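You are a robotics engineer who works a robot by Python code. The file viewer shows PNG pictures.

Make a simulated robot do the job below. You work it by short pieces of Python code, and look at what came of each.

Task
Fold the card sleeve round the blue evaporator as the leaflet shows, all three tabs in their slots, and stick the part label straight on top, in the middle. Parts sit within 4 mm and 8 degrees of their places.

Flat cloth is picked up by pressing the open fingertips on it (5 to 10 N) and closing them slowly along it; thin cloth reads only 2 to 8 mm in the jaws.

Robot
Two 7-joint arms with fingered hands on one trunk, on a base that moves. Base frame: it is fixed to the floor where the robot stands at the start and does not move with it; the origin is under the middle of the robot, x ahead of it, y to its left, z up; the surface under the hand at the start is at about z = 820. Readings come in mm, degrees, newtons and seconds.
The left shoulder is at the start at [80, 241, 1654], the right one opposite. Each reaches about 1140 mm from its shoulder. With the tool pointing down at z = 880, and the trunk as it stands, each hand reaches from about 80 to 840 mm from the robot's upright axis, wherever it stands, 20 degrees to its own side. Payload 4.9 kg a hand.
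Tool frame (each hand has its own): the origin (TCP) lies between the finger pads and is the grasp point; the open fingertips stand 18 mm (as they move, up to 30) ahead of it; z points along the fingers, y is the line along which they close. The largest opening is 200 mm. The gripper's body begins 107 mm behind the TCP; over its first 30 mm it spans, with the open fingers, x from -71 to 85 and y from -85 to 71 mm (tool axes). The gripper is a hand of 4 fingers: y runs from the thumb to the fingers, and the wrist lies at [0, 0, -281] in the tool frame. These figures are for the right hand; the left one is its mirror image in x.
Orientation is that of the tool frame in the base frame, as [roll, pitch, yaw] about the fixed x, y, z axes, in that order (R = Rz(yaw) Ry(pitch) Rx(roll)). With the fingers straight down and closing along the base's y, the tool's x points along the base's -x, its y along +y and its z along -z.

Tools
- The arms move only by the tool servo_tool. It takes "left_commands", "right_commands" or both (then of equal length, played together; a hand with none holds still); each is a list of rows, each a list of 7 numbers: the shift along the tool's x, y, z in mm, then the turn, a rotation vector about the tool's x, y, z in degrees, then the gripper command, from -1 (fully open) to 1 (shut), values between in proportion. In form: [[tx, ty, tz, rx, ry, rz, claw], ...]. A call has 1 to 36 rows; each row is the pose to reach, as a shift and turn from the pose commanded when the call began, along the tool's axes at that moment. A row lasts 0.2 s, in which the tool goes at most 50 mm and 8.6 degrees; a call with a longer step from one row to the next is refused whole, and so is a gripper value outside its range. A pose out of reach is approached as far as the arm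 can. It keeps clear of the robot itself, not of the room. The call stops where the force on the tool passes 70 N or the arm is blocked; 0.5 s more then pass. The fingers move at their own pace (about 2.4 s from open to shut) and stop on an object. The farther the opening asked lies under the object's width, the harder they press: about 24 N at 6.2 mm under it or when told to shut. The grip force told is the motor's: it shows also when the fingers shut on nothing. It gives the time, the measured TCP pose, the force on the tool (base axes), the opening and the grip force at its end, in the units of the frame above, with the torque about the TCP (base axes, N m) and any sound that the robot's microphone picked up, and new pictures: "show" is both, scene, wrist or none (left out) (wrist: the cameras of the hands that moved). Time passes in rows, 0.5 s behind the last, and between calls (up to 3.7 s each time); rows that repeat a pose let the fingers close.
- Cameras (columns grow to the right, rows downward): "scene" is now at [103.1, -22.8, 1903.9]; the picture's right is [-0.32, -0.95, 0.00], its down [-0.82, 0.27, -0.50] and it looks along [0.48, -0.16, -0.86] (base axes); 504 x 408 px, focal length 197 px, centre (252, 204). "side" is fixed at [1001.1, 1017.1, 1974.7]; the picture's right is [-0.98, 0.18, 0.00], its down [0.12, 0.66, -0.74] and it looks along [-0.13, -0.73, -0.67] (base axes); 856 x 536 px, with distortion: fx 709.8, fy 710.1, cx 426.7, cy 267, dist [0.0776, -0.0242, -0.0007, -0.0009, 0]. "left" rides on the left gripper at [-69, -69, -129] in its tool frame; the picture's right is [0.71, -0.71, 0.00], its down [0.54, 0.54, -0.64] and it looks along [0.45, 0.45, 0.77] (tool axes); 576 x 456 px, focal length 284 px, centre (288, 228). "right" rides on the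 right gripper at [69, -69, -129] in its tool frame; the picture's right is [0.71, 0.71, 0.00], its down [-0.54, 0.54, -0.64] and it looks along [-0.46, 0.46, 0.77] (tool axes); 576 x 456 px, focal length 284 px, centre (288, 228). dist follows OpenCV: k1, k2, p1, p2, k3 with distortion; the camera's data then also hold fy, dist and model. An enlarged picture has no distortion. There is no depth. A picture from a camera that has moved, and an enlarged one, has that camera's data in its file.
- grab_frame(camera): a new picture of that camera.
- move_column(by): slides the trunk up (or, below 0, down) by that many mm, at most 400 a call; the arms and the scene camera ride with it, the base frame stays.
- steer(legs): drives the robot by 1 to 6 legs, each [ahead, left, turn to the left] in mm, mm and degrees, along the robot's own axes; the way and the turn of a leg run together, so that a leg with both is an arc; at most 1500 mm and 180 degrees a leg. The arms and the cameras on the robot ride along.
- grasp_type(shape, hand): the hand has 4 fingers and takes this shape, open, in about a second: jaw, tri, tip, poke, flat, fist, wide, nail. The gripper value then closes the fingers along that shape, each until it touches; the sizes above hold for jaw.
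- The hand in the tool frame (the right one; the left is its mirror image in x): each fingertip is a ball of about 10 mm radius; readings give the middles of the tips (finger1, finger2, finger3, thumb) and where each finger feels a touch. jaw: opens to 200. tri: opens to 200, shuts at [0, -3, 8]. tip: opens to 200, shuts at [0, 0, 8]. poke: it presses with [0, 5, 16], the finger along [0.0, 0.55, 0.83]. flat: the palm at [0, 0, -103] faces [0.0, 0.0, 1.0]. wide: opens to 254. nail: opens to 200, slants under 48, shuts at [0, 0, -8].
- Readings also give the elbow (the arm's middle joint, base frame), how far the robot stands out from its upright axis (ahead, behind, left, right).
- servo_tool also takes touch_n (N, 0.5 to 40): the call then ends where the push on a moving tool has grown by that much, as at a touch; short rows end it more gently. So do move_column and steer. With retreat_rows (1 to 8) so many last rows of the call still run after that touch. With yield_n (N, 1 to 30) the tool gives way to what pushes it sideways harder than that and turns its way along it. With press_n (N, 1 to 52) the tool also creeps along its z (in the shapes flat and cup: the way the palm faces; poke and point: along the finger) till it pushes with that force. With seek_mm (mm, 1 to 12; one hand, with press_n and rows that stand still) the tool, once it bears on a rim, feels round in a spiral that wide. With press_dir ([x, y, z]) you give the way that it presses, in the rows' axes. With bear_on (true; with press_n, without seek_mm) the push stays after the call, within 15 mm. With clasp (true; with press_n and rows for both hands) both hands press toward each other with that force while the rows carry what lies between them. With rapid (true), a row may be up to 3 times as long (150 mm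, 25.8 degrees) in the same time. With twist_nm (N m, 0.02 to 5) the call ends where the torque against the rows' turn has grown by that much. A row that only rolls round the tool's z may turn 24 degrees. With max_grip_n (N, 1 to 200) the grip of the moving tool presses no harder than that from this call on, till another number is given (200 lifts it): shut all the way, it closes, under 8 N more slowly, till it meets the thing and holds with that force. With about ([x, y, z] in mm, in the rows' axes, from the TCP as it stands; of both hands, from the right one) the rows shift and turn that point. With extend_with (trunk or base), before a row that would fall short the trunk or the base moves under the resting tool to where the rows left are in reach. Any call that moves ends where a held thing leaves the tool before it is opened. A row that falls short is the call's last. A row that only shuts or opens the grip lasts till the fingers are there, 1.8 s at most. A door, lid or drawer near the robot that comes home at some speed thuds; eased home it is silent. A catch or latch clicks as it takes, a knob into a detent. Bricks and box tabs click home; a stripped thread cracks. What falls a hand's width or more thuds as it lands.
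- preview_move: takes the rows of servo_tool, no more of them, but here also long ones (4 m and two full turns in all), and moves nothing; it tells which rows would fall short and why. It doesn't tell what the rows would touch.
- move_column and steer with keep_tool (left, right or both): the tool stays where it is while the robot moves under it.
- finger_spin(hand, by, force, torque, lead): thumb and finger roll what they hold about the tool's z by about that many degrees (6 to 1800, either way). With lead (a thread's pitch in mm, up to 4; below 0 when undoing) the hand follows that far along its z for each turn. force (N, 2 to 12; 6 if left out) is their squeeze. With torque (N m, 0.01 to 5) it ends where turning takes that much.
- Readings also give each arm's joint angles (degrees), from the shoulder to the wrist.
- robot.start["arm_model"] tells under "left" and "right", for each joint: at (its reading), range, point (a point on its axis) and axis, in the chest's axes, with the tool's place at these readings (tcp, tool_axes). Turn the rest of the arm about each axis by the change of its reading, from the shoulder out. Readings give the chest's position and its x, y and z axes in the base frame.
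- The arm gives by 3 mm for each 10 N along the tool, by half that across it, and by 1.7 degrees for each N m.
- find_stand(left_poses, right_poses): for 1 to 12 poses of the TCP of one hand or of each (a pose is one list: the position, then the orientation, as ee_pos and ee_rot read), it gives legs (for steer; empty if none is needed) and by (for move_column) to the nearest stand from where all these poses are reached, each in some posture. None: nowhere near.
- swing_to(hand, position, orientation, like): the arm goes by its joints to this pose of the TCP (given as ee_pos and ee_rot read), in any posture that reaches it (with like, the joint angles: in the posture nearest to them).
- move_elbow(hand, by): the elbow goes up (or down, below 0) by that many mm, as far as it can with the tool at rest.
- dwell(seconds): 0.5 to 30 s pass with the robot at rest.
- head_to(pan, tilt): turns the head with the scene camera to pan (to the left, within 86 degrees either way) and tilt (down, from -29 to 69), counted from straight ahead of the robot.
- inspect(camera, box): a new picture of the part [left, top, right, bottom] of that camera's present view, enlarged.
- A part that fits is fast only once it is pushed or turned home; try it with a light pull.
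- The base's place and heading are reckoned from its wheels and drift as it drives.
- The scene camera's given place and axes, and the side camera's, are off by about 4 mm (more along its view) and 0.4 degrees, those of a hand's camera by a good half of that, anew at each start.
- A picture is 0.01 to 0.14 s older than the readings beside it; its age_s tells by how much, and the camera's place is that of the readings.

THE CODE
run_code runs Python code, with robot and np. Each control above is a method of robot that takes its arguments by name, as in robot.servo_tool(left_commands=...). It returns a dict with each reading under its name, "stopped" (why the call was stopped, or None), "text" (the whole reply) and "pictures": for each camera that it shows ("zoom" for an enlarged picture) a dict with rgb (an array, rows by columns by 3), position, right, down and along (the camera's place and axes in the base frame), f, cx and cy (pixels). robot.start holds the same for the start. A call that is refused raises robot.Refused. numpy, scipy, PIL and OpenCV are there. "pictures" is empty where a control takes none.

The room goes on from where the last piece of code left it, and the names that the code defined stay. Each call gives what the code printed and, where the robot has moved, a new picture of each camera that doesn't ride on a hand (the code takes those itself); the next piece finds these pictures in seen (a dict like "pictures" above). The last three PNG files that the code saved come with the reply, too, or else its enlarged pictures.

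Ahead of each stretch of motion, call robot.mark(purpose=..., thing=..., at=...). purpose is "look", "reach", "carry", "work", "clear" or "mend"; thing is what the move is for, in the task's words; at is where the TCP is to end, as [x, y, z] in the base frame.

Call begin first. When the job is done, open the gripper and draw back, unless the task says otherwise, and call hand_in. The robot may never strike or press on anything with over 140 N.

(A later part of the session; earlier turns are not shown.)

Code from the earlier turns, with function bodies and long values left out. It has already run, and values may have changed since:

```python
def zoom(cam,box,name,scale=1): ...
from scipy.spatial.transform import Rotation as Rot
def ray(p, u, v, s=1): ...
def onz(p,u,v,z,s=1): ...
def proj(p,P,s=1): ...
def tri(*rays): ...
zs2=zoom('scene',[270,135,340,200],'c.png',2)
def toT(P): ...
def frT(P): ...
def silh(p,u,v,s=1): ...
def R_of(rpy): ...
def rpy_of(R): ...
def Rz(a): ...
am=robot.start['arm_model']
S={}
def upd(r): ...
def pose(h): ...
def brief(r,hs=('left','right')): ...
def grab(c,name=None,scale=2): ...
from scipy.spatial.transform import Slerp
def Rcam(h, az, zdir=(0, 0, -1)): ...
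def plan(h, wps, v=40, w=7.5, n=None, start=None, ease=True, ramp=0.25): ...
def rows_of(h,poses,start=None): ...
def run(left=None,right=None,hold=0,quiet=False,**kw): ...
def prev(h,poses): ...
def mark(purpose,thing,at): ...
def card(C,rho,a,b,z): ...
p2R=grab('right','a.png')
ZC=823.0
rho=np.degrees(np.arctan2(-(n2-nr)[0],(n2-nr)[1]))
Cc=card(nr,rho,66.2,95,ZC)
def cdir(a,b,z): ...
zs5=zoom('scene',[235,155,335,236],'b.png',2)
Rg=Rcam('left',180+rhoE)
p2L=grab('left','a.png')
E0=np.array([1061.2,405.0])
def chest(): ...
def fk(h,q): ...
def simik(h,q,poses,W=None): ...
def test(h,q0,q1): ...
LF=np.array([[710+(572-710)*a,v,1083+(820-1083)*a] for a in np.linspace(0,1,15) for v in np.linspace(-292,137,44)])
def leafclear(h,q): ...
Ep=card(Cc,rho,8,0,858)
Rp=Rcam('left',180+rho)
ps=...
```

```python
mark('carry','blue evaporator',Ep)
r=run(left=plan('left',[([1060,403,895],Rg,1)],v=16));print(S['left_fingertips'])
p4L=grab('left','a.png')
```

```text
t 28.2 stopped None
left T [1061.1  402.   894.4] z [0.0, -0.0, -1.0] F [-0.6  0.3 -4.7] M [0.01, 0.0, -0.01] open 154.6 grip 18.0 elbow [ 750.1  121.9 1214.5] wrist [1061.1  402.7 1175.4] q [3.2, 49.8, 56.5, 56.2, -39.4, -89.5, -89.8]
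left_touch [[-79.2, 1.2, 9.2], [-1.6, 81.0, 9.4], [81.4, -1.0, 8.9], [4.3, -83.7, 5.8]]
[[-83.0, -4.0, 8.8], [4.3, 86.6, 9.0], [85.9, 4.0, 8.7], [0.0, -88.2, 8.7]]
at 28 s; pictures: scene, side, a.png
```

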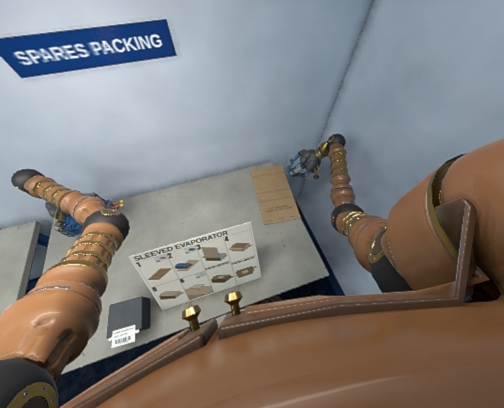

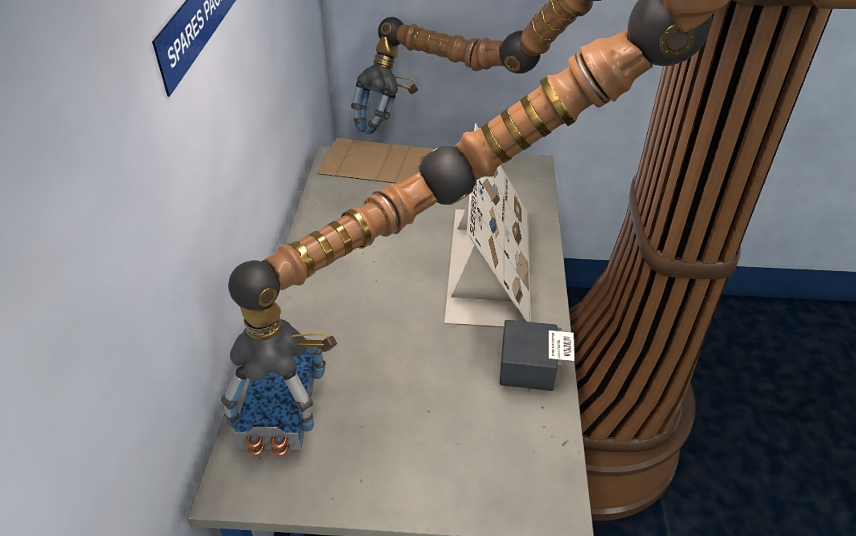

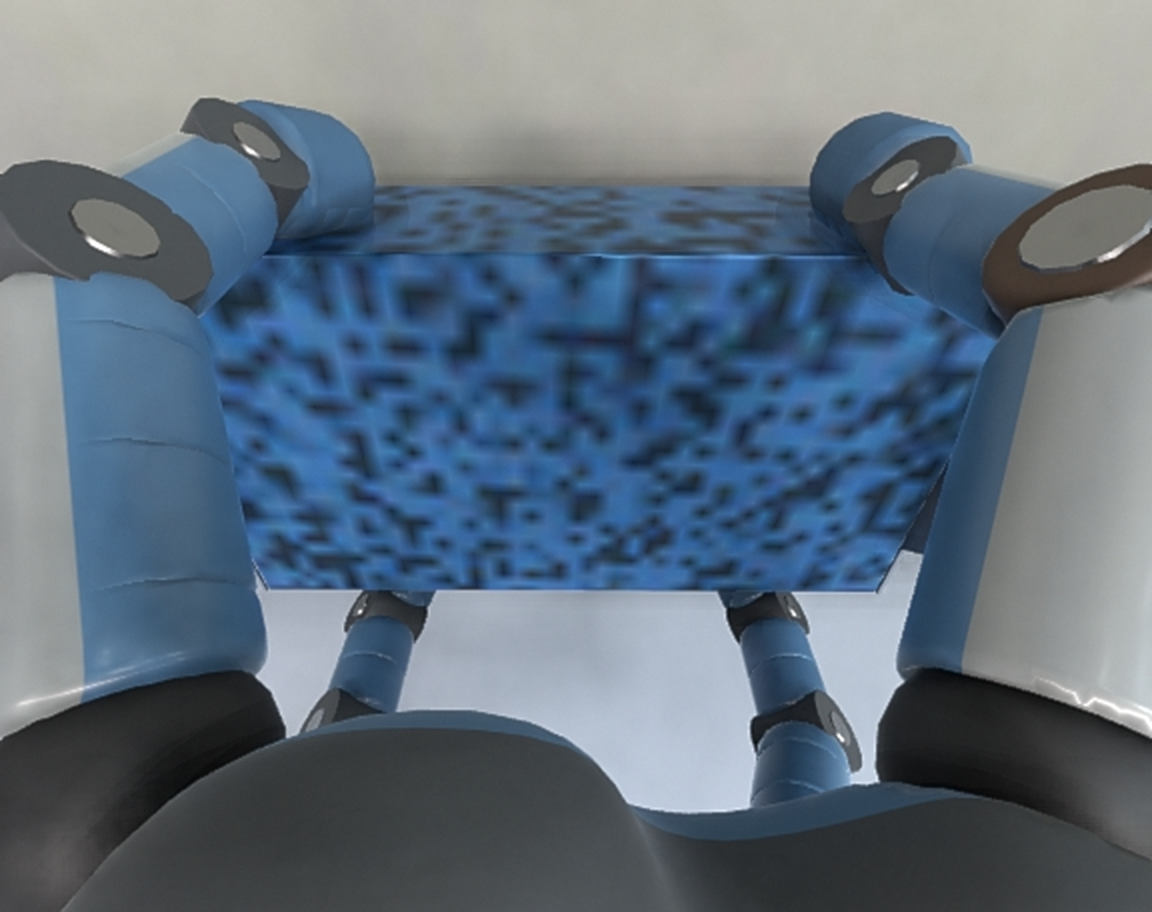

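```python
ps=plan('left',[([1066,300,965],Rg,1),([1070,-30,1000],Rcam('left',178),1),([950,-380,970],Rcam('left',175),1),(Ep+[8,8,48],Rp,1),(Ep+[0,0,14],Rp,1)],v=44,ramp=0.2)
print(len(ps),np.min([leafclear('left',q)[0] for q in simik('left',S['left_joint angles'],ps)],0))
txt=robot.preview_move(left_commands=rows_of('left',ps))['text'];print(txt)
if 'every row is in reach' in txt:
    r=run(left=ps);print(S['left_fingertips'])
    p5L=grab('left','a.png')
    zs6=zoom('scene',[245,175,325,240],'b.png',2)
```

```text
30 [110.1 110.1 237.3]
every row is in reach
left fingertips at the last pose, as now bent (base frame): [[616.0, -711.0, 859.0], [731.0, -761.0, 859.0], [775.0, -654.0, 859.0], [661.0, -601.0, 859.0]]
t 35.4 stopped None
left T [ 843.8 -485.1  868.3] z [0.0, 0.0, -1.0] F [ 0.1  0.1 -4.8] M [0.04, 0.04, -0.01] open 154.5 grip 18.2 elbow [ 496.8 -249.  1185.9] wrist [ 843.6 -486.4 1149.3] q [-78.8, 45.0, 58.0, 62.0, -37.0, -89.7, -22.3]
left_touch [[-79.1, 2.4, 9.2], [-1.5, 81.9, 9.2], [80.9, -1.1, 8.8], [4.9, -82.5, 5.9]]
[[-83.2, -2.3, 10.0], [4.3, 86.6, 9.0], [85.9, 4.0, 8.7], [0.4, -86.8, 8.6]]
at 35 s; pictures: scene, side, a.png, b.png
```

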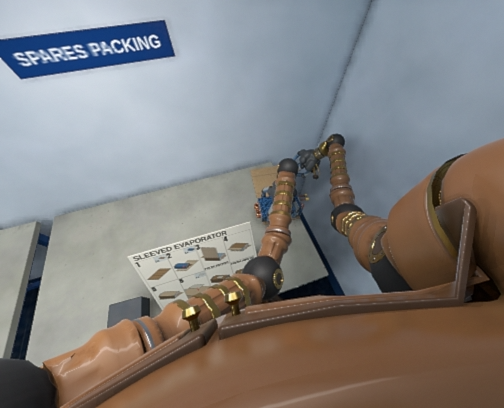

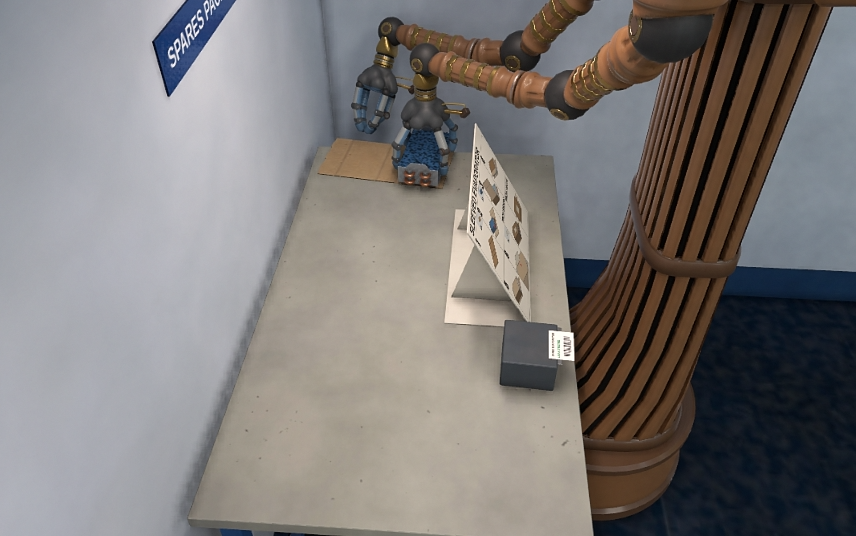

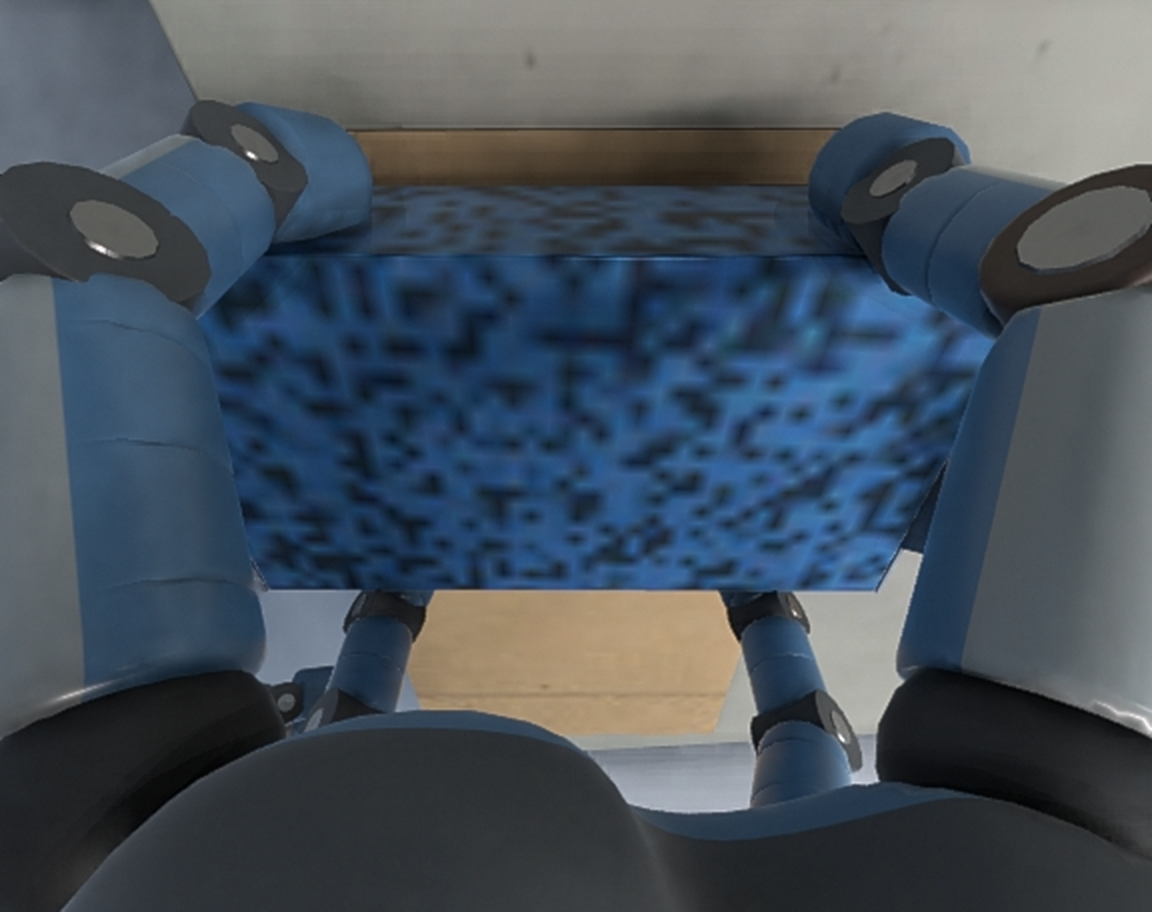

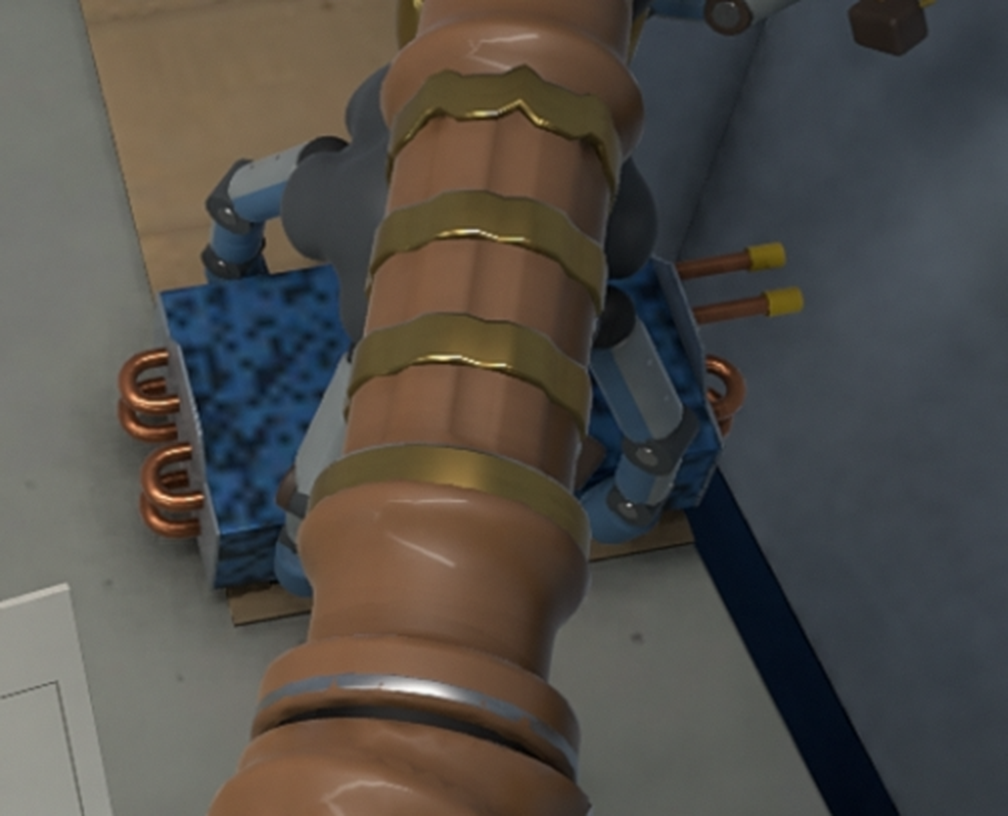

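```python
def edge_rows(p,cols,r0,r1,sign=0,ch=None):
    g=p['rgb'].astype(float); g=g.mean(2) if ch is None else g@np.array(ch,float)
    out=[]
    for c in cols:
        col=g[r0:r1,c-3:c+4].mean(1);d=np.diff(col);d=np.abs(d) if sign==0 else d*sign
        i=int(np.argmax(d));lo,hi=max(i-1,0),min(i+2,len(d));w=np.maximum(d[lo:hi],0)
        out.append((c,r0+0.5+(np.arange(lo,hi)@w)/w.sum()))
    return out
def toC(P,Cc_=None,rho_=None):
    Cc_=Cc if Cc_ is None else Cc_;rho_=rho if rho_ is None else rho_
    d=toT(P)-[Cc_[0],Cc_[1],0];return Rz(-rho_)@d+[66.2,0,0]
zL=zoom('left',[170,40,430,150],'a.png',1.5)
dz=pose('left')[0][2]-855.3
print('card near edge',[toC(onz(p5L,u,v,ZC)) for u,v in edge_rows(p5L,[190,240,290,340,400],58,72,1,[1,0,-1])])
print('evap front bottom',[toC(onz(p5L,u,v,820+dz)) for u,v in edge_rows(p5L,[195,240,290,340,395],86,100,-1,[1,0,-1])])
print('evap top far corners',toC(onz(p5L,266,589,871+dz,2)),toC(onz(p5L,880,591,871+dz,2)))
print('card far sides',[toC(onz(p5L,u,v,ZC,2)) for u,v in[(411,680),(420,706),(738,660),(717,732)]])
print('head: card',toC(onz(zs6,234,624,ZC,2)),toC(onz(zs6,696,541,ZC,2)),'evap',toC(onz(zs6,215,588,820+dz,2)),toC(onz(zs6,700,505,820+dz,2)),toC(onz(zs6,161,293,870+dz,2)),toC(onz(zs6,217,529,870+dz,2)),toC(onz(zs6,723,445,870+dz,2)))
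print('tcp',toC(pose('left')[0]))
print('card from head before',[toC(onz(zs5,u,v,ZC,2)) for u,v in[(293,701),(662,635),(321,663),(322,668),(236,474),(581,417),(216,389),(551,335),(174,218),(493,170),(156,152),(471,103)]])
print('card from right cam',[(Rz(0.1)@(toT(onz(p2R,u,v,ZC,2))-[826.1,-383.7,0])) for u,v in[(635,46),(635,113),(635,131),(400,464),(830,463),(600,556),(450,688),(500,728)]])
zsd=zoom('side',[375,140,465,200],'b.png',1.5)
```

```text
card near edge [array([  2.2, -51.7, 823. ]), array([  2.3, -24.8, 823. ]), array([  2.4,   2.2, 823. ]), array([  2.6,  29.1, 823. ]), array([  2.7,  61.6, 823. ])]
evap front bottom [array([ 13.6, -49. , 833. ]), array([ 13.8, -24.9, 833. ]), array([ 14. ,   2.1, 833. ]), array([ 14.1,  29. , 833. ]), array([ 14.2,  58.7, 833. ])]
evap top far corners [121.1 -99.7 884. ] [124.5  99.  884. ]
card far sides [array([290.6, -99.1, 823. ]), array([322.7, -99.6, 823. ]), array([270.9,  92.4, 823. ]), array([362.1,  94.4, 823. ])]
head: card [  0.3  93.9 823. ] [   0.1 -100.1  823. ] evap [ 12.9  99.4 833. ] [  11.2 -103.2  833. ] [123.2  99.5 883. ] [ 14.7 100.3 883. ] [  12.4 -102.   883. ]
tcp [ 68.7   1.8 868.3]
card from head before [array([  0.4,  93.3, 823. ]), array([  0.3, -99.7, 823. ]), array([ 18.2,  74.8, 823. ]), array([ 15.4,  74.9, 823. ]), array([135.4,  94. , 823. ]), array([134.9, -97.7, 823. ]), array([190.5,  93.5, 823. ]), array([190.1, -97.1, 823. ]), array([310.7,  93.5, 823. ]), array([309.8, -97.2, 823. ]), array([360.9,  94.6, 823. ]), array([362. , -98.2, 823. ])]
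card from right cam [array([  0. ,  -0.8, 823. ]), array([ 14. ,   0.1, 823. ]), array([ 18. ,   0.4, 823. ]), array([132.5, -84.4, 823. ]), array([132.3,  83.3, 823. ]), array([187.8,  -5. , 823. ]), array([307.4, -90.8, 823. ]), array([359.3, -66. , 823. ])]
at 35 s; pictures: a.png, b.png
```

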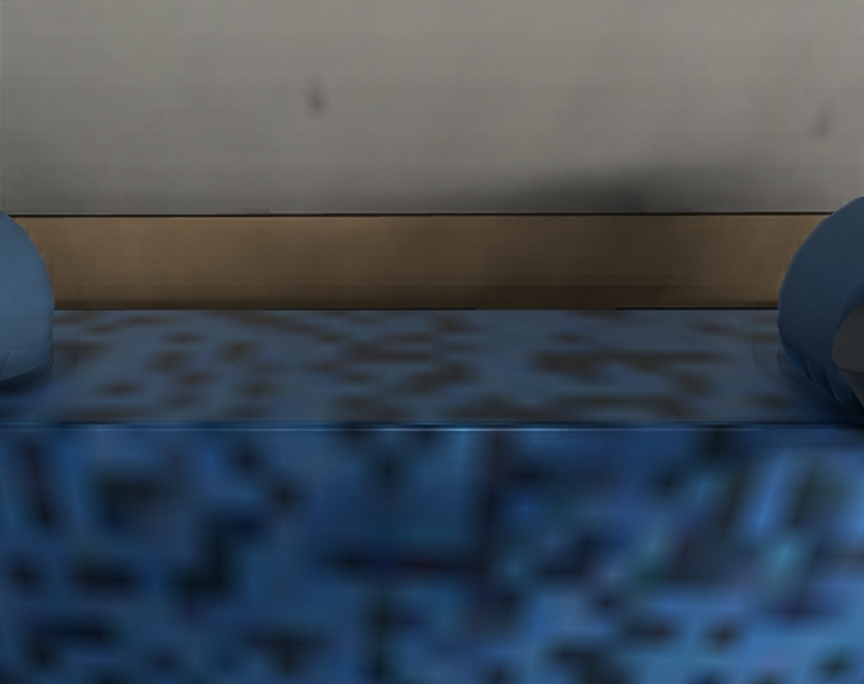

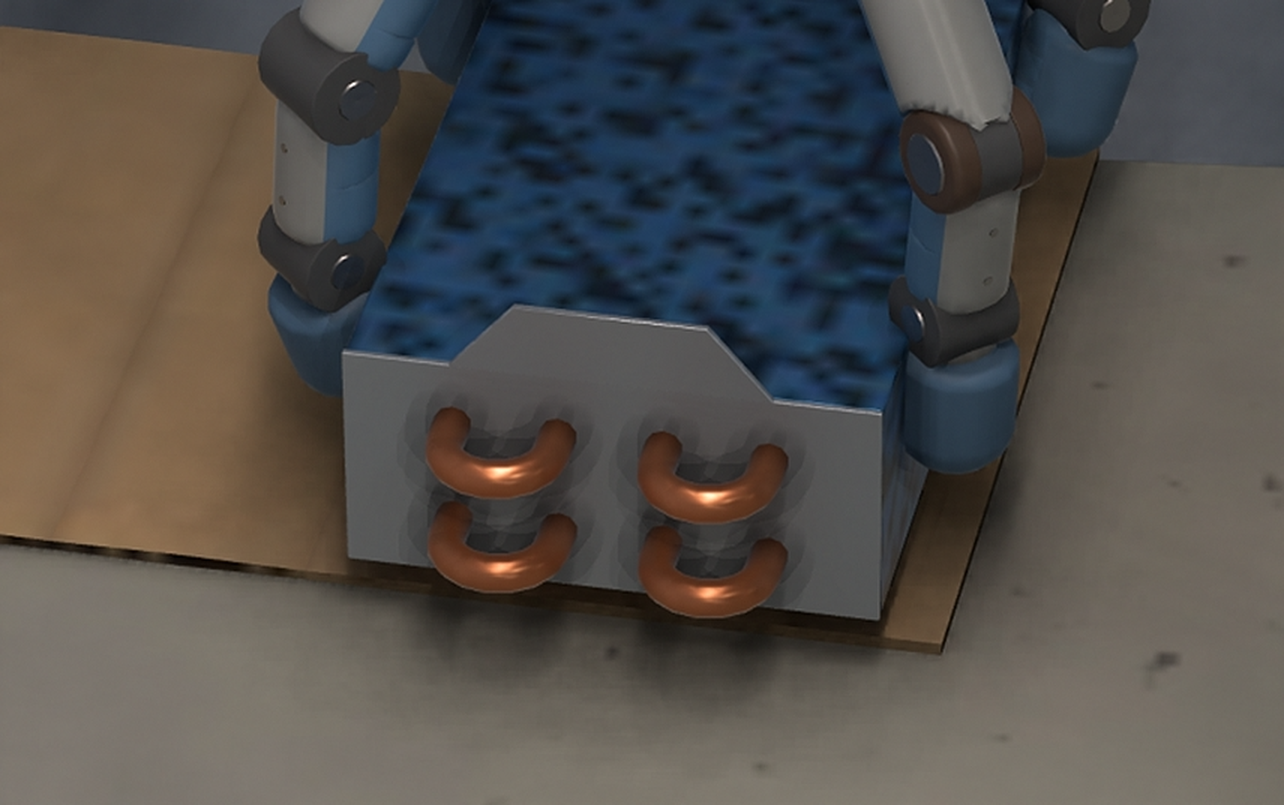

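```python
def rel(h,da,db,dz,R=None,c=None): return (toT(pose(h)[0])+cdir(da,db,dz),R,c)
r=run(left=plan('left',[rel('left',7.5,-1.6,-7)],n=3))
p6L=grab('left')
zL=zoom('left',[170,40,430,150],'a.png',1.5)
dz=pose('left')[0][2]-855.3
print('card near edge',[toC(onz(p6L,u,v,ZC)) for u,v in edge_rows(p6L,[190,240,290,340,400],45,68,1,[1,0,-1])])
print('evap front bottom',[toC(onz(p6L,u,v,820+dz)) for u,v in edge_rows(p6L,[195,250,290,330,395],88,100,1,[0,0,1])])
print('tcp',toC(pose('left')[0]))
zsd=zoom('side',[375,140,465,200],'b.png',1.5)
zs6=zoom('scene',[245,175,325,240],'c.png',2)
```

```text
t 37.3 stopped None
left T [ 849.7 -487.4  859.7] z [0.0, 0.0, -1.0] F [-0.5  0.5 -4.6] M [-0.01, -0.01, -0.01] open 154.5 grip 17.9 elbow [ 504.4 -253.  1190.2] wrist [ 849.5 -488.7 1140.7] q [-77.1, 45.6, 57.5, 59.0, -37.3, -88.1, -21.8]
left_touch [[-78.9, 2.0, 8.9], [-1.4, 82.4, 9.0], [81.5, -0.6, 8.7], [5.5, -82.7, 5.6]]
card near edge [array([  0.9, -49.6, 823. ]), array([  1. , -24.5, 823. ]), array([  1.1,   0.7, 823. ]), array([  1.2,  25.8, 823. ]), array([  1.2,  56.1, 823. ])]
evap front bottom [array([ 19.2, -50.6, 824.4]), array([ 22.4, -21.2, 824.4]), array([ 21.1,   0.7, 824.4]), array([ 20.1,  22.4, 824.4]), array([ 19.2,  57.5, 824.4])]
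tcp [ 74.8   0.3 859.7]
at 37 s; pictures: scene, side, a.png, b.png, c.png
```

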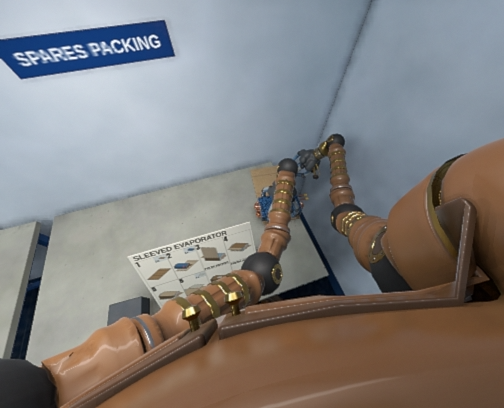

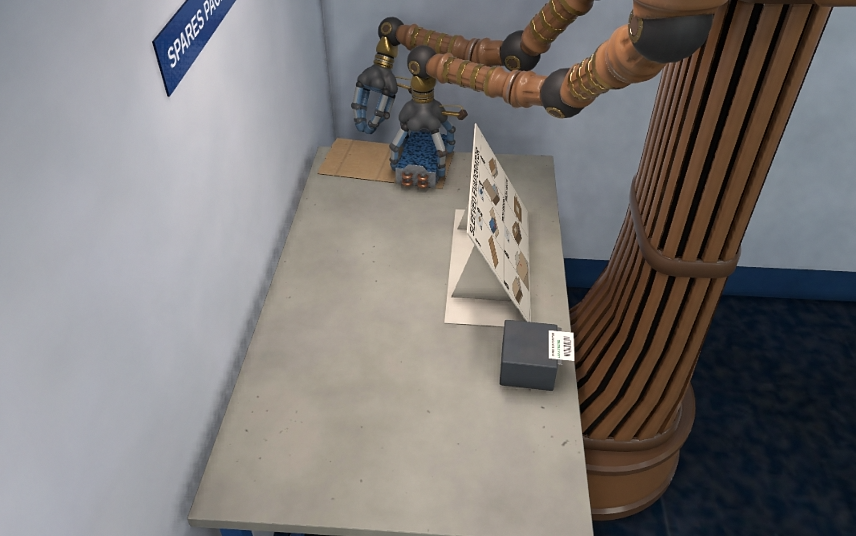

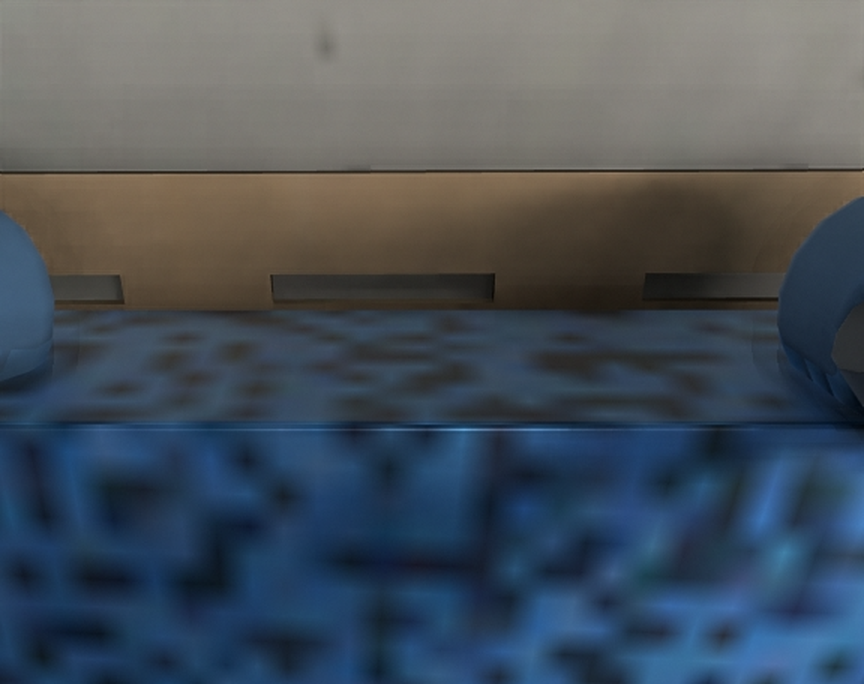

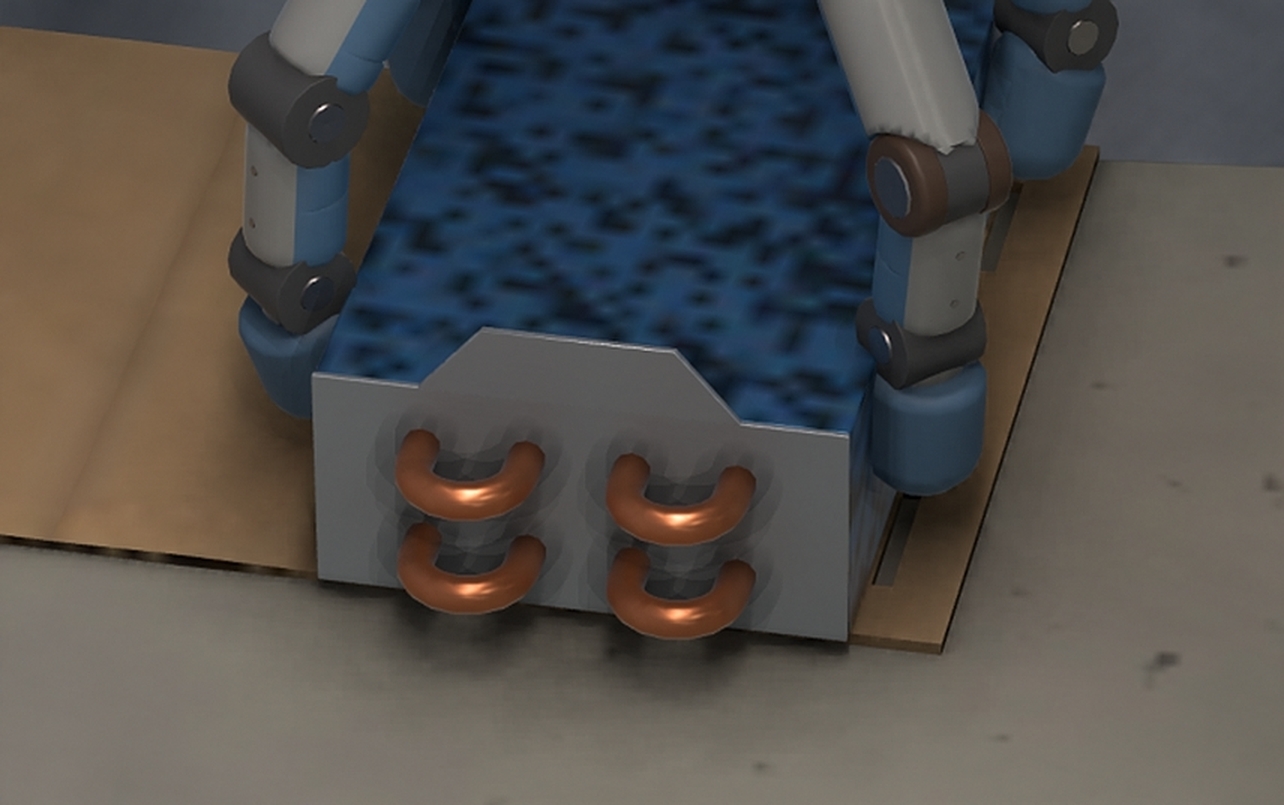

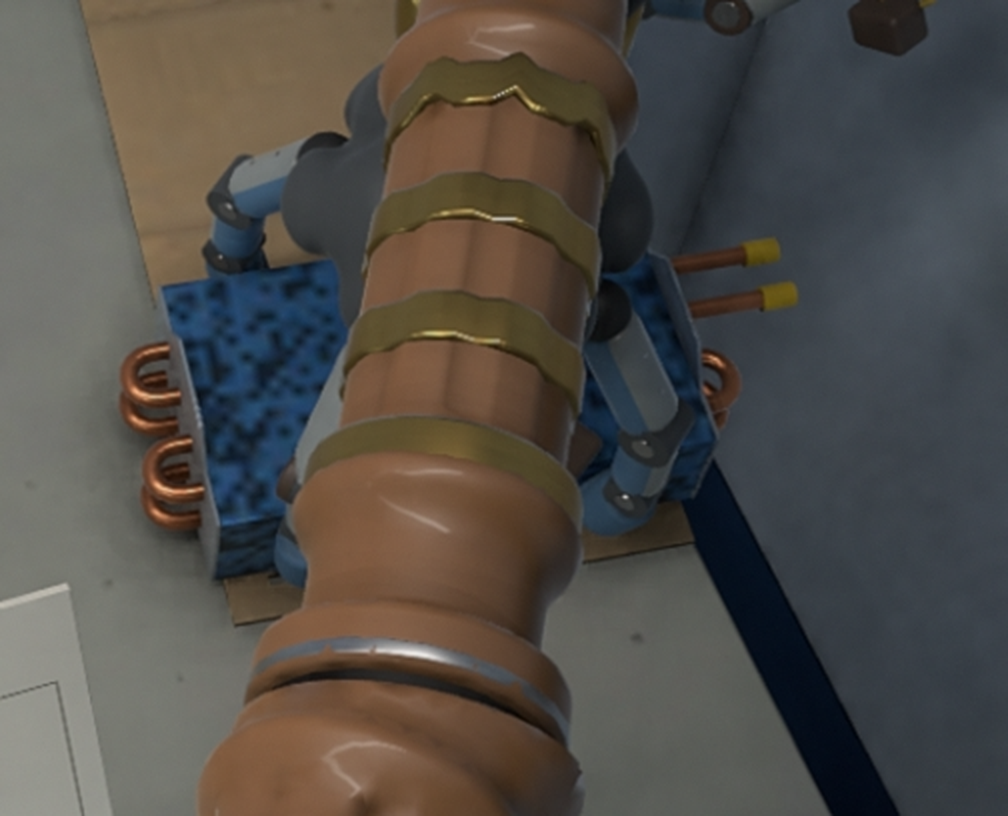

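```python
r=run(left=plan('left',[rel('left',0.6,0.3,-6)],n=5,ease=False),touch_n=5)
zL=zoom('left',[170,40,430,150],'a.png',1.5)
zsd=zoom('side',[375,140,465,200],'b.png',1.5)
print(toC(pose('left')[0]))
```

```text
t 38.6 stopped stopped in row 4 (left hand): the force on the tool changed by as much as was asked; the commanded pose now lies on the row's line, as far along as the tool got
left T [ 850.9 -488.1  857.3] z [-0.0, -0.0, -1.0] F [ 1.6 -0.4 -2.3] M [-0.02, 0.02, -0.02] open 154.5 grip 18.4 elbow [ 506.4 -250.5 1190.4] wrist [ 851.3 -487.8 1138.3] q [-77.0, 45.6, 57.5, 58.9, -37.0, -87.8, -21.9]
left_touch [[-78.8, 1.8, 8.8], [-1.0, 81.7, 8.6], [81.6, -1.3, 8.4], [5.0, -82.5, 6.1]]
[ 76.1  -0.2 857.3]
at 39 s; pictures: scene, side, a.png, b.png
```

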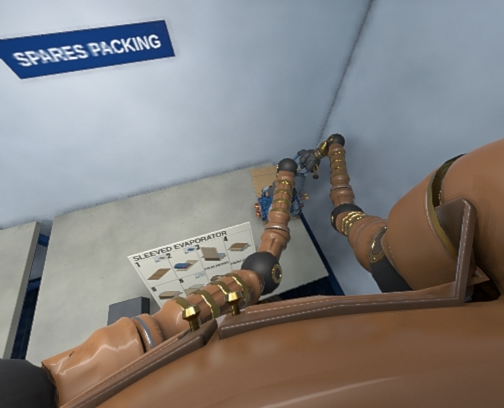

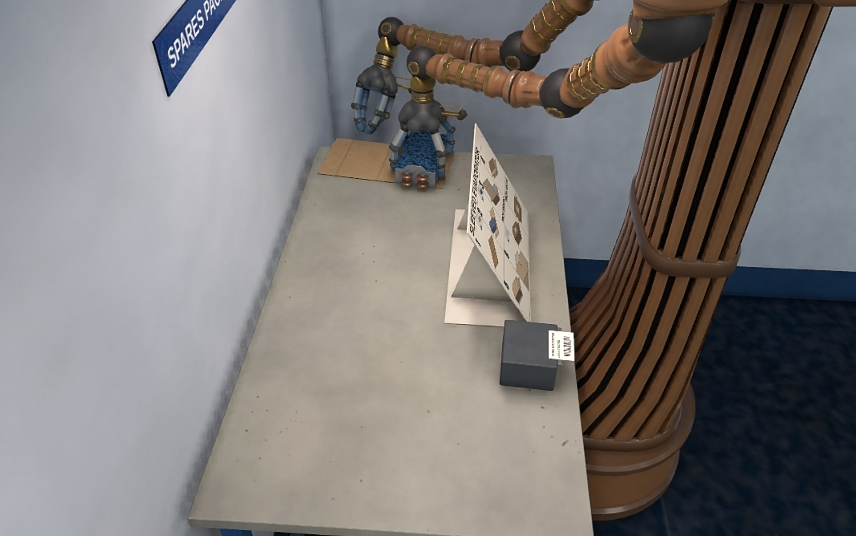

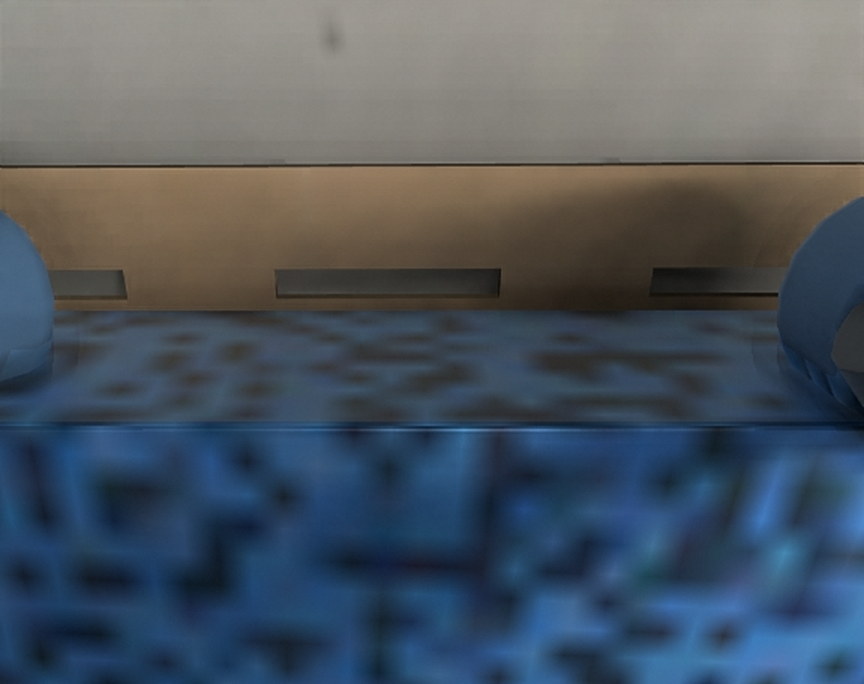

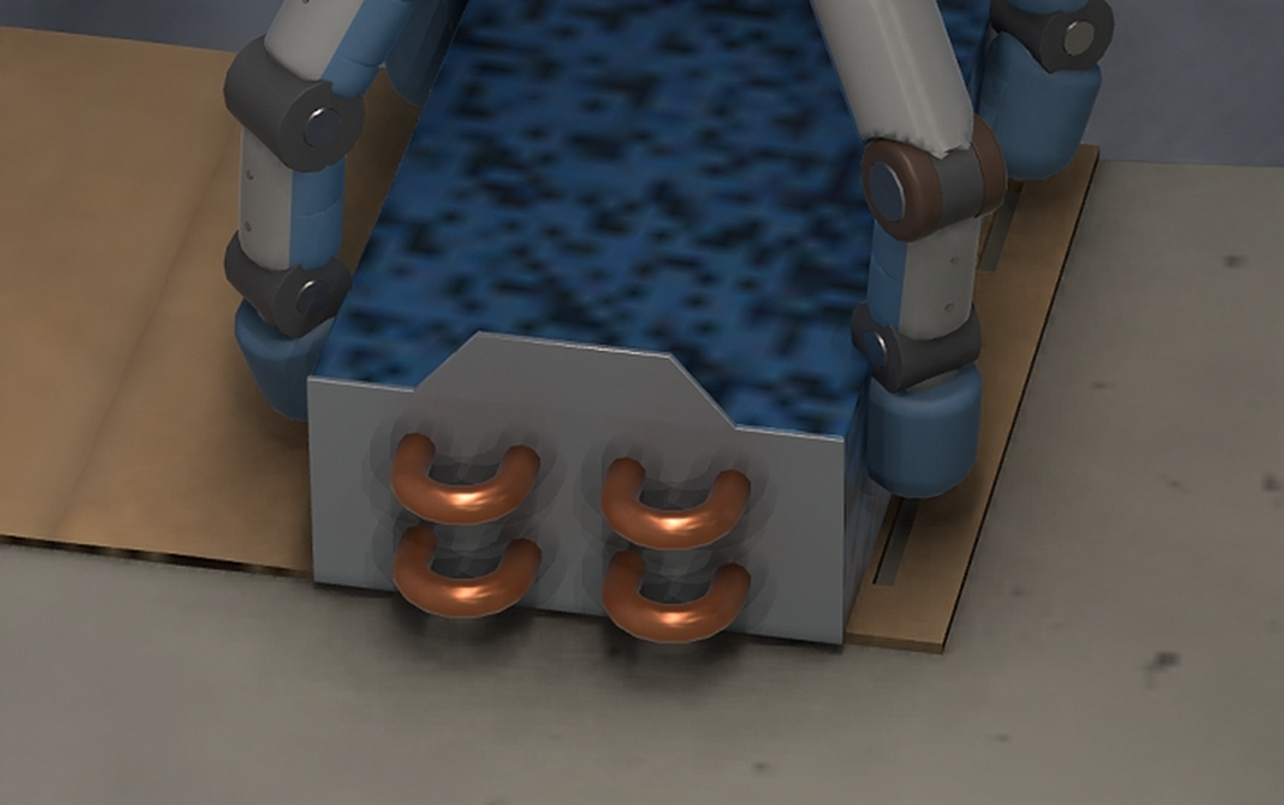

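```python
def tool_pt(pic,pp,RR,u,v,axis,val,s=2):
    o,d=ray(pic,u,v,s);o=RR.T@(o-pp);d=RR.T@d
    return o+d*(val-o[axis])/d[axis]
p4R=grab('right');pp,RR=pose('right')
print('thumb PIP',tool_pt(p4R,pp,RR,397,362,0,9),'DIP',tool_pt(p4R,pp,RR,519,361,0,8))
print('f1 PIP',tool_pt(p4R,pp,RR,746,365,1,-9),'f3 PIP',tool_pt(p4R,pp,RR,402,622,1,-9),'DIP',tool_pt(p4R,pp,RR,472,487,1,-8))
zh=zoom('side',[340,40,430,140],'a.png',1.5)
print('card edge',[toC(onz(p4R,u,v,ZC,2)) for u,v in[(600,5),(597,320)]],toC(pp))
```

```text
thumb PIP [  9.  -55.3 -40.2] DIP [  8.  -28.7  -6.6]
f1 PIP [ 52.8  -9.  -38.5] f3 PIP [-58.6  -9.  -40.6] DIP [-38.1  -8.   -1.8]
card edge [array([190.2, -98.7, 823. ]), array([274.1, -97.3, 823. ])] [ 277.6 -128.1  857.1]
at 39 s; pictures: a.png
```

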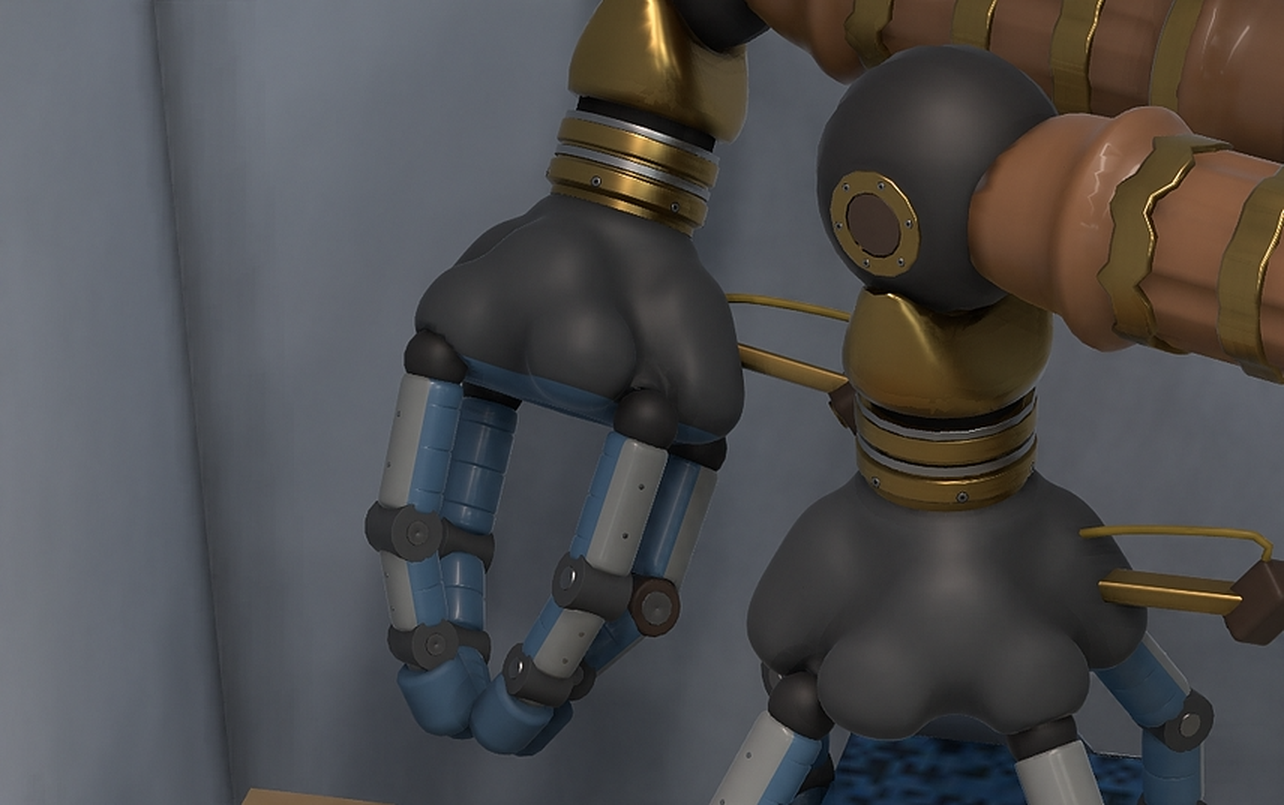

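```python
def frC(a,b,z): return card(Cc,rho,a-66.2,b,z)   # card axes -> table axes
def hand_pts(prof=((55,-105),(55,-41),(33,-8),(13,8))):
    P=[];N=[]
    for k,(dx,dy) in enumerate([(1,0),(0,1),(-1,0),(0,-1)]):
        for j in range(3):
            for t in np.linspace(0,1,16):
                r_,z_=np.array(prof[j])*(1-t)+np.array(prof[j+1])*t
                P.append((dx*r_,dy*r_,z_));N.append((k+1,round(j+t,1)))
    for an in np.radians(np.arange(0,360,15)):
        for z_ in(-117,-135,-155): P.append((59*np.cos(an),59*np.sin(an),z_));N.append(('body',z_))
    for t in np.linspace(0.5,1.1,6): P.append((69*t,-69*t,-129));N.append(('cam',0))
    return np.array(P,float),N
HP,HN=hand_pts()
def handC(P,R): return np.array([toC(x) for x in P+HP@R.T])
def plate_contact(H,hinge,L,a0,a1):
    # largest angle (from +a, upward) at which the plate still touches the hand
    for ph in np.arange(a1,a0,-0.5):
        e=np.array([np.cos(np.radians(ph)),np.sin(np.radians(ph))]);d=H[:,[0,2]]-hinge
        s=np.clip(d@e,0,L);b=np.clip(H[:,1],-97,93)
        Q=np.c_[hinge[0]+s*e[0],b,hinge[1]+s*e[1]];D=np.linalg.norm(H-Q,axis=1);i=np.argmin(D)
        if D[i]<11.5: return ph,round(s[i]),round(b[i]),HN[i],np.round((Q[i]-H[i])/D[i],2).tolist()
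    return None
def table_clear(P,R):
    H=np.array([toT(x) for x in P+HP@R.T]);dv=np.maximum(-574.5-H[:,1],0);dz=np.maximum(np.maximum(H[:,2]-820,782-H[:,2]),0)
    return round(np.hypot(dv,dz).min()-11,1)
def Rr(a,b,z): return Rcam('right',180+rho,cdir(a,b,z))
W1=[(frC(268,-134,800),Rr(.22,.56,-.80)),(frC(266,-128,757),Rr(.25,.62,-.74)),(frC(266,-98,754),Rr(.25,.70,-.67)),(frC(272,-93,775),Rr(.25,.70,-.67)),(frC(288,-90,815),Rr(.25,.70,-.67)),(frC(296,-86,852),Rr(.22,.70,-.68))]
ps=plan('right',W1,v=18,w=4)
for (P,R,c),q in zip(ps,simik('right',S['right_joint angles'],ps)):
    pts=fk('right',q)[2]
    print(toC(P),plate_contact(handC(P,R),np.array([133,821.5]),228,-0.6,95),'tab',table_clear(P,R),'wrist v',round(toT(pts[5])[1]),'q4',round(q[3]),'q6',round(q[5]),toT(pts[3]))
prev('right',ps)
```

```text
[ 277.1 -128.5  855.2] None tab 51.7 wrist v -788 q4 60 q6 -89 [ 593.4 -601.8 1127.9]
[ 275.7 -129.5  849.5] None tab 49.7 wrist v -789 q4 59 q6 -89 [ 592.2 -601.3 1127. ]
[ 273.4 -131.1  840. ] None tab 47.3 wrist v -790 q4 58 q6 -88 [ 590.3 -600.5 1125.5]
[ 270.6 -132.7  826.5] None tab 43.9 wrist v -792 q4 56 q6 -86 [ 588.4 -599.4 1123.9]
[ 268.4 -133.8  809.4] None tab 40.3 wrist v -793 q4 54 q6 -84 [ 587.9 -598.4 1123.2]
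[ 267.9 -133.8  791.6] None tab 40.0 wrist v -796 q4 50 q6 -81 [ 591.7 -599.4 1125.7]
[ 267.4 -132.3  773.8] None tab 38.8 wrist v -800 q4 45 q6 -79 [ 599.2 -601.7 1131.1]
[ 266.1 -128.2  757.1] None tab 35.5 wrist v -804 q4 38 q6 -77 [ 608.7 -604.2 1138.2]
[ 264.7 -112.5  754.8] None tab 21.4 wrist v -800 q4 35 q6 -77 [ 615.6 -603.  1141.8]
[266.9 -97.  754.9] (np.float64(2.0), 81, -97, (1, np.float64(0.7)), [-0.03, 0.59, 0.81]) tab 7.6 wrist v -795 q4 30 q6 -77 [ 626.9 -602.5 1149.1]
[271.  -93.5 771.8] (np.float64(15.5), 85, -97, (1, np.float64(0.6)), [-0.16, 0.81, 0.57]) tab 3.1 wrist v -792 q4 37 q6 -79 [ 616.1 -598.  1139.5]
[277.4 -91.7 788.3] (np.float64(25.0), 95, -97, (1, np.float64(0.6)), [-0.32, 0.66, 0.68]) tab 2.2 wrist v -791 q4 40 q6 -80 [ 612.7 -596.6 1136.7]
[284.5 -90.9 804.6] (np.float64(31.5), 109, -97, (1, np.float64(0.6)), [-0.42, 0.59, 0.69]) tab 2.6 wrist v -791 q4 43 q6 -81 [ 612.4 -596.7 1136.4]
[289.6 -89.3 821.1] (np.float64(37.5), 122, -97, (1, np.float64(0.5)), [-0.41, 0.74, 0.53]) tab 4.9 wrist v -790 q4 45 q6 -83 [ 611.9 -596.7 1136.2]
[292.9 -87.9 834.5] (np.float64(41.5), 134, -97, (1, np.float64(0.5)), [-0.5, 0.65, 0.57]) tab 9.7 wrist v -790 q4 47 q6 -84 [ 613.  -597.4 1137.2]
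[294.8 -86.9 844.2] (np.float64(44.5), 142, -97, (1, np.float64(0.5)), [-0.59, 0.54, 0.6]) tab 16.9 wrist v -789 q4 48 q6 -85 [ 613.6 -597.9 1137.9]
[295.7 -86.2 850. ] (np.float64(46.0), 148, -97, (1, np.float64(0.5)), [-0.47, 0.76, 0.45]) tab 20.3 wrist v -789 q4 49 q6 -86 [ 613.9 -598.2 1138.2]
[296. -86. 852.] (np.float64(46.5), 150, -97, (1, np.float64(0.5)), [-0.48, 0.74, 0.46]) tab 21.2 wrist v -789 q4 49 q6 -86 [ 614.  -598.3 1138.3]
every row is in reach
right fingertips at the last pose, as now bent (base frame): [[870.0, -834.0, 851.0], [885.0, -844.0, 854.0], [880.0, -856.0, 841.0], [865.0, -846.0, 838.0]]
at 39 s; pictures: scene, side
```

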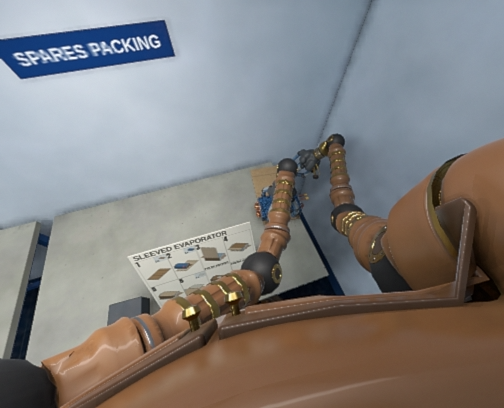

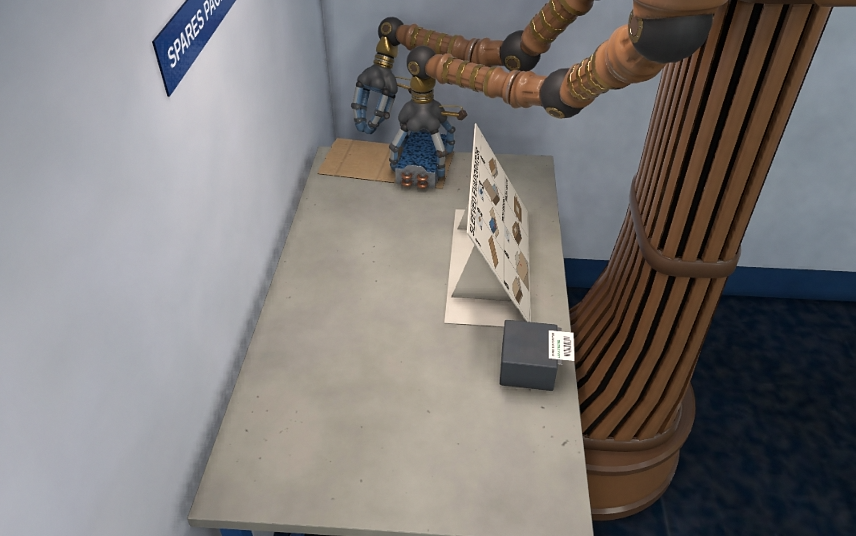

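```python
W1=[(frC(274,-134,802),Rr(.22,.57,-.79)),(frC(276,-127,764),Rr(.27,.64,-.72)),(frC(277,-105,760),Rr(.28,.70,-.66))]
W2=[(frC(281,-101,785),Rr(.26,.70,-.66)),(frC(292,-98,820),Rr(.24,.70,-.67))]
ps=plan('right',W1,v=20,w=4)
ps2=plan('right',W2,v=11,w=4,start=ps[-1][:2])
for (P,R,c),q in zip(ps+ps2,simik('right',S['right_joint angles'],ps+ps2)):
    print(toC(P),plate_contact(handC(P,R),np.array([133,821.5]),228,-0.6,95),'tab',table_clear(P,R),'q4',round(q[3]))
txt=robot.preview_move(right_commands=rows_of('right',ps+ps2))['text'];print(txt)
if 'every row is in reach' in txt:
    mark('reach','card sleeve',W1[-1][0])
    r=run(left=plan('left',[rel('left',0,0,-2)],n=3),right=ps)
    p7R=grab('right','a.png')
    zsd=zoom('side',[300,70,470,200],'b.png',1.5)
```

```text
[ 277.1 -129.1  853.2] None tab 51.2 q4 59
[ 275.8 -131.5  841.3] None tab 48.4 q4 57
[ 274.5 -133.4  823.5] None tab 44.1 q4 54
[ 274.  -134.   805.3] None tab 41.1 q4 51
[ 274.3 -133.1  787.1] None tab 40.5 q4 45
[ 275.3 -129.7  769.2] None tab 37.6 q4 38
[ 276.5 -120.9  761.6] None tab 29.9 q4 32
[ 276.9 -109.1  760.1] None tab 19.1 q4 29
[ 277. -105.  760.] (np.float64(0.0), 93, -97, (1, np.float64(0.9)), [0.0, 0.71, 0.71]) tab 15.3 q4 28
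[ 277.3 -104.5  762.6] (np.float64(1.5), 93, -97, (1, np.float64(0.9)), [-0.02, 0.7, 0.72]) tab 14.6 q4 29
[ 278.2 -103.1  770.2] (np.float64(7.0), 94, -97, (1, np.float64(0.9)), [-0.1, 0.58, 0.81]) tab 13.4 q4 32
[ 280.  -101.5  780.3] (np.float64(14.0), 96, -97, (1, np.float64(0.8)), [-0.17, 0.72, 0.67]) tab 12.2 q4 35
[ 282.3 -100.5  790.4] (np.float64(19.5), 101, -97, (1, np.float64(0.8)), [-0.25, 0.66, 0.7]) tab 11.5 q4 37
[285.1 -99.5 800.4] (np.float64(24.5), 107, -97, (1, np.float64(0.8)), [-0.34, 0.58, 0.74]) tab 11.0 q4 39
[288.3 -98.6 810.3] (np.float64(29.0), 114, -97, (1, np.float64(0.7)), [-0.31, 0.77, 0.56]) tab 11.8 q4 41
[291.  -98.1 817.6] (np.float64(31.5), 120, -97, (1, np.float64(0.7)), [-0.35, 0.75, 0.57]) tab 13.0 q4 42
[292. -98. 820.] (np.float64(32.5), 122, -97, (1, np.float64(0.7)), [-0.37, 0.72, 0.59]) tab 13.5 q4 42
every row is in reach
right fingertips at the last pose, as now bent (base frame): [[862.0, -844.0, 819.0], [877.0, -854.0, 822.0], [872.0, -866.0, 809.0], [857.0, -856.0, 806.0]]
t 41.7 stopped None
left T [ 850.3 -487.8  857.2] z [0.0, -0.0, -1.0] F [-0.3  0.  -0.7] M [-0.22, 0.08, 0.04] open 154.2 grip 17.8 elbow [ 506.4 -250.5 1190.4] wrist [ 850.3 -487.8 1138.2] q [-77.0, 45.6, 57.4, 58.8, -37.0, -87.8, -21.8]
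right T [1036.7 -619.7  759.5] z [0.37, 0.66, -0.66] F [-0.5  0.2  0.5] M [-0.02, -0.01, -0.01] open 4.6 grip 0.1 elbow [ 623.  -602.5 1150.3] wrist [ 932.5 -804.2  944. ] q [41.4, 36.0, -16.7, 31.7, 61.1, -76.9, -79.3]
left_touch [[-78.9, 2.2, 8.3], [-1.6, 82.1, 9.1], [81.2, -0.9, 8.5], [5.9, -82.5, 6.1]]
at 42 s; pictures: scene, side, a.png, b.png
```

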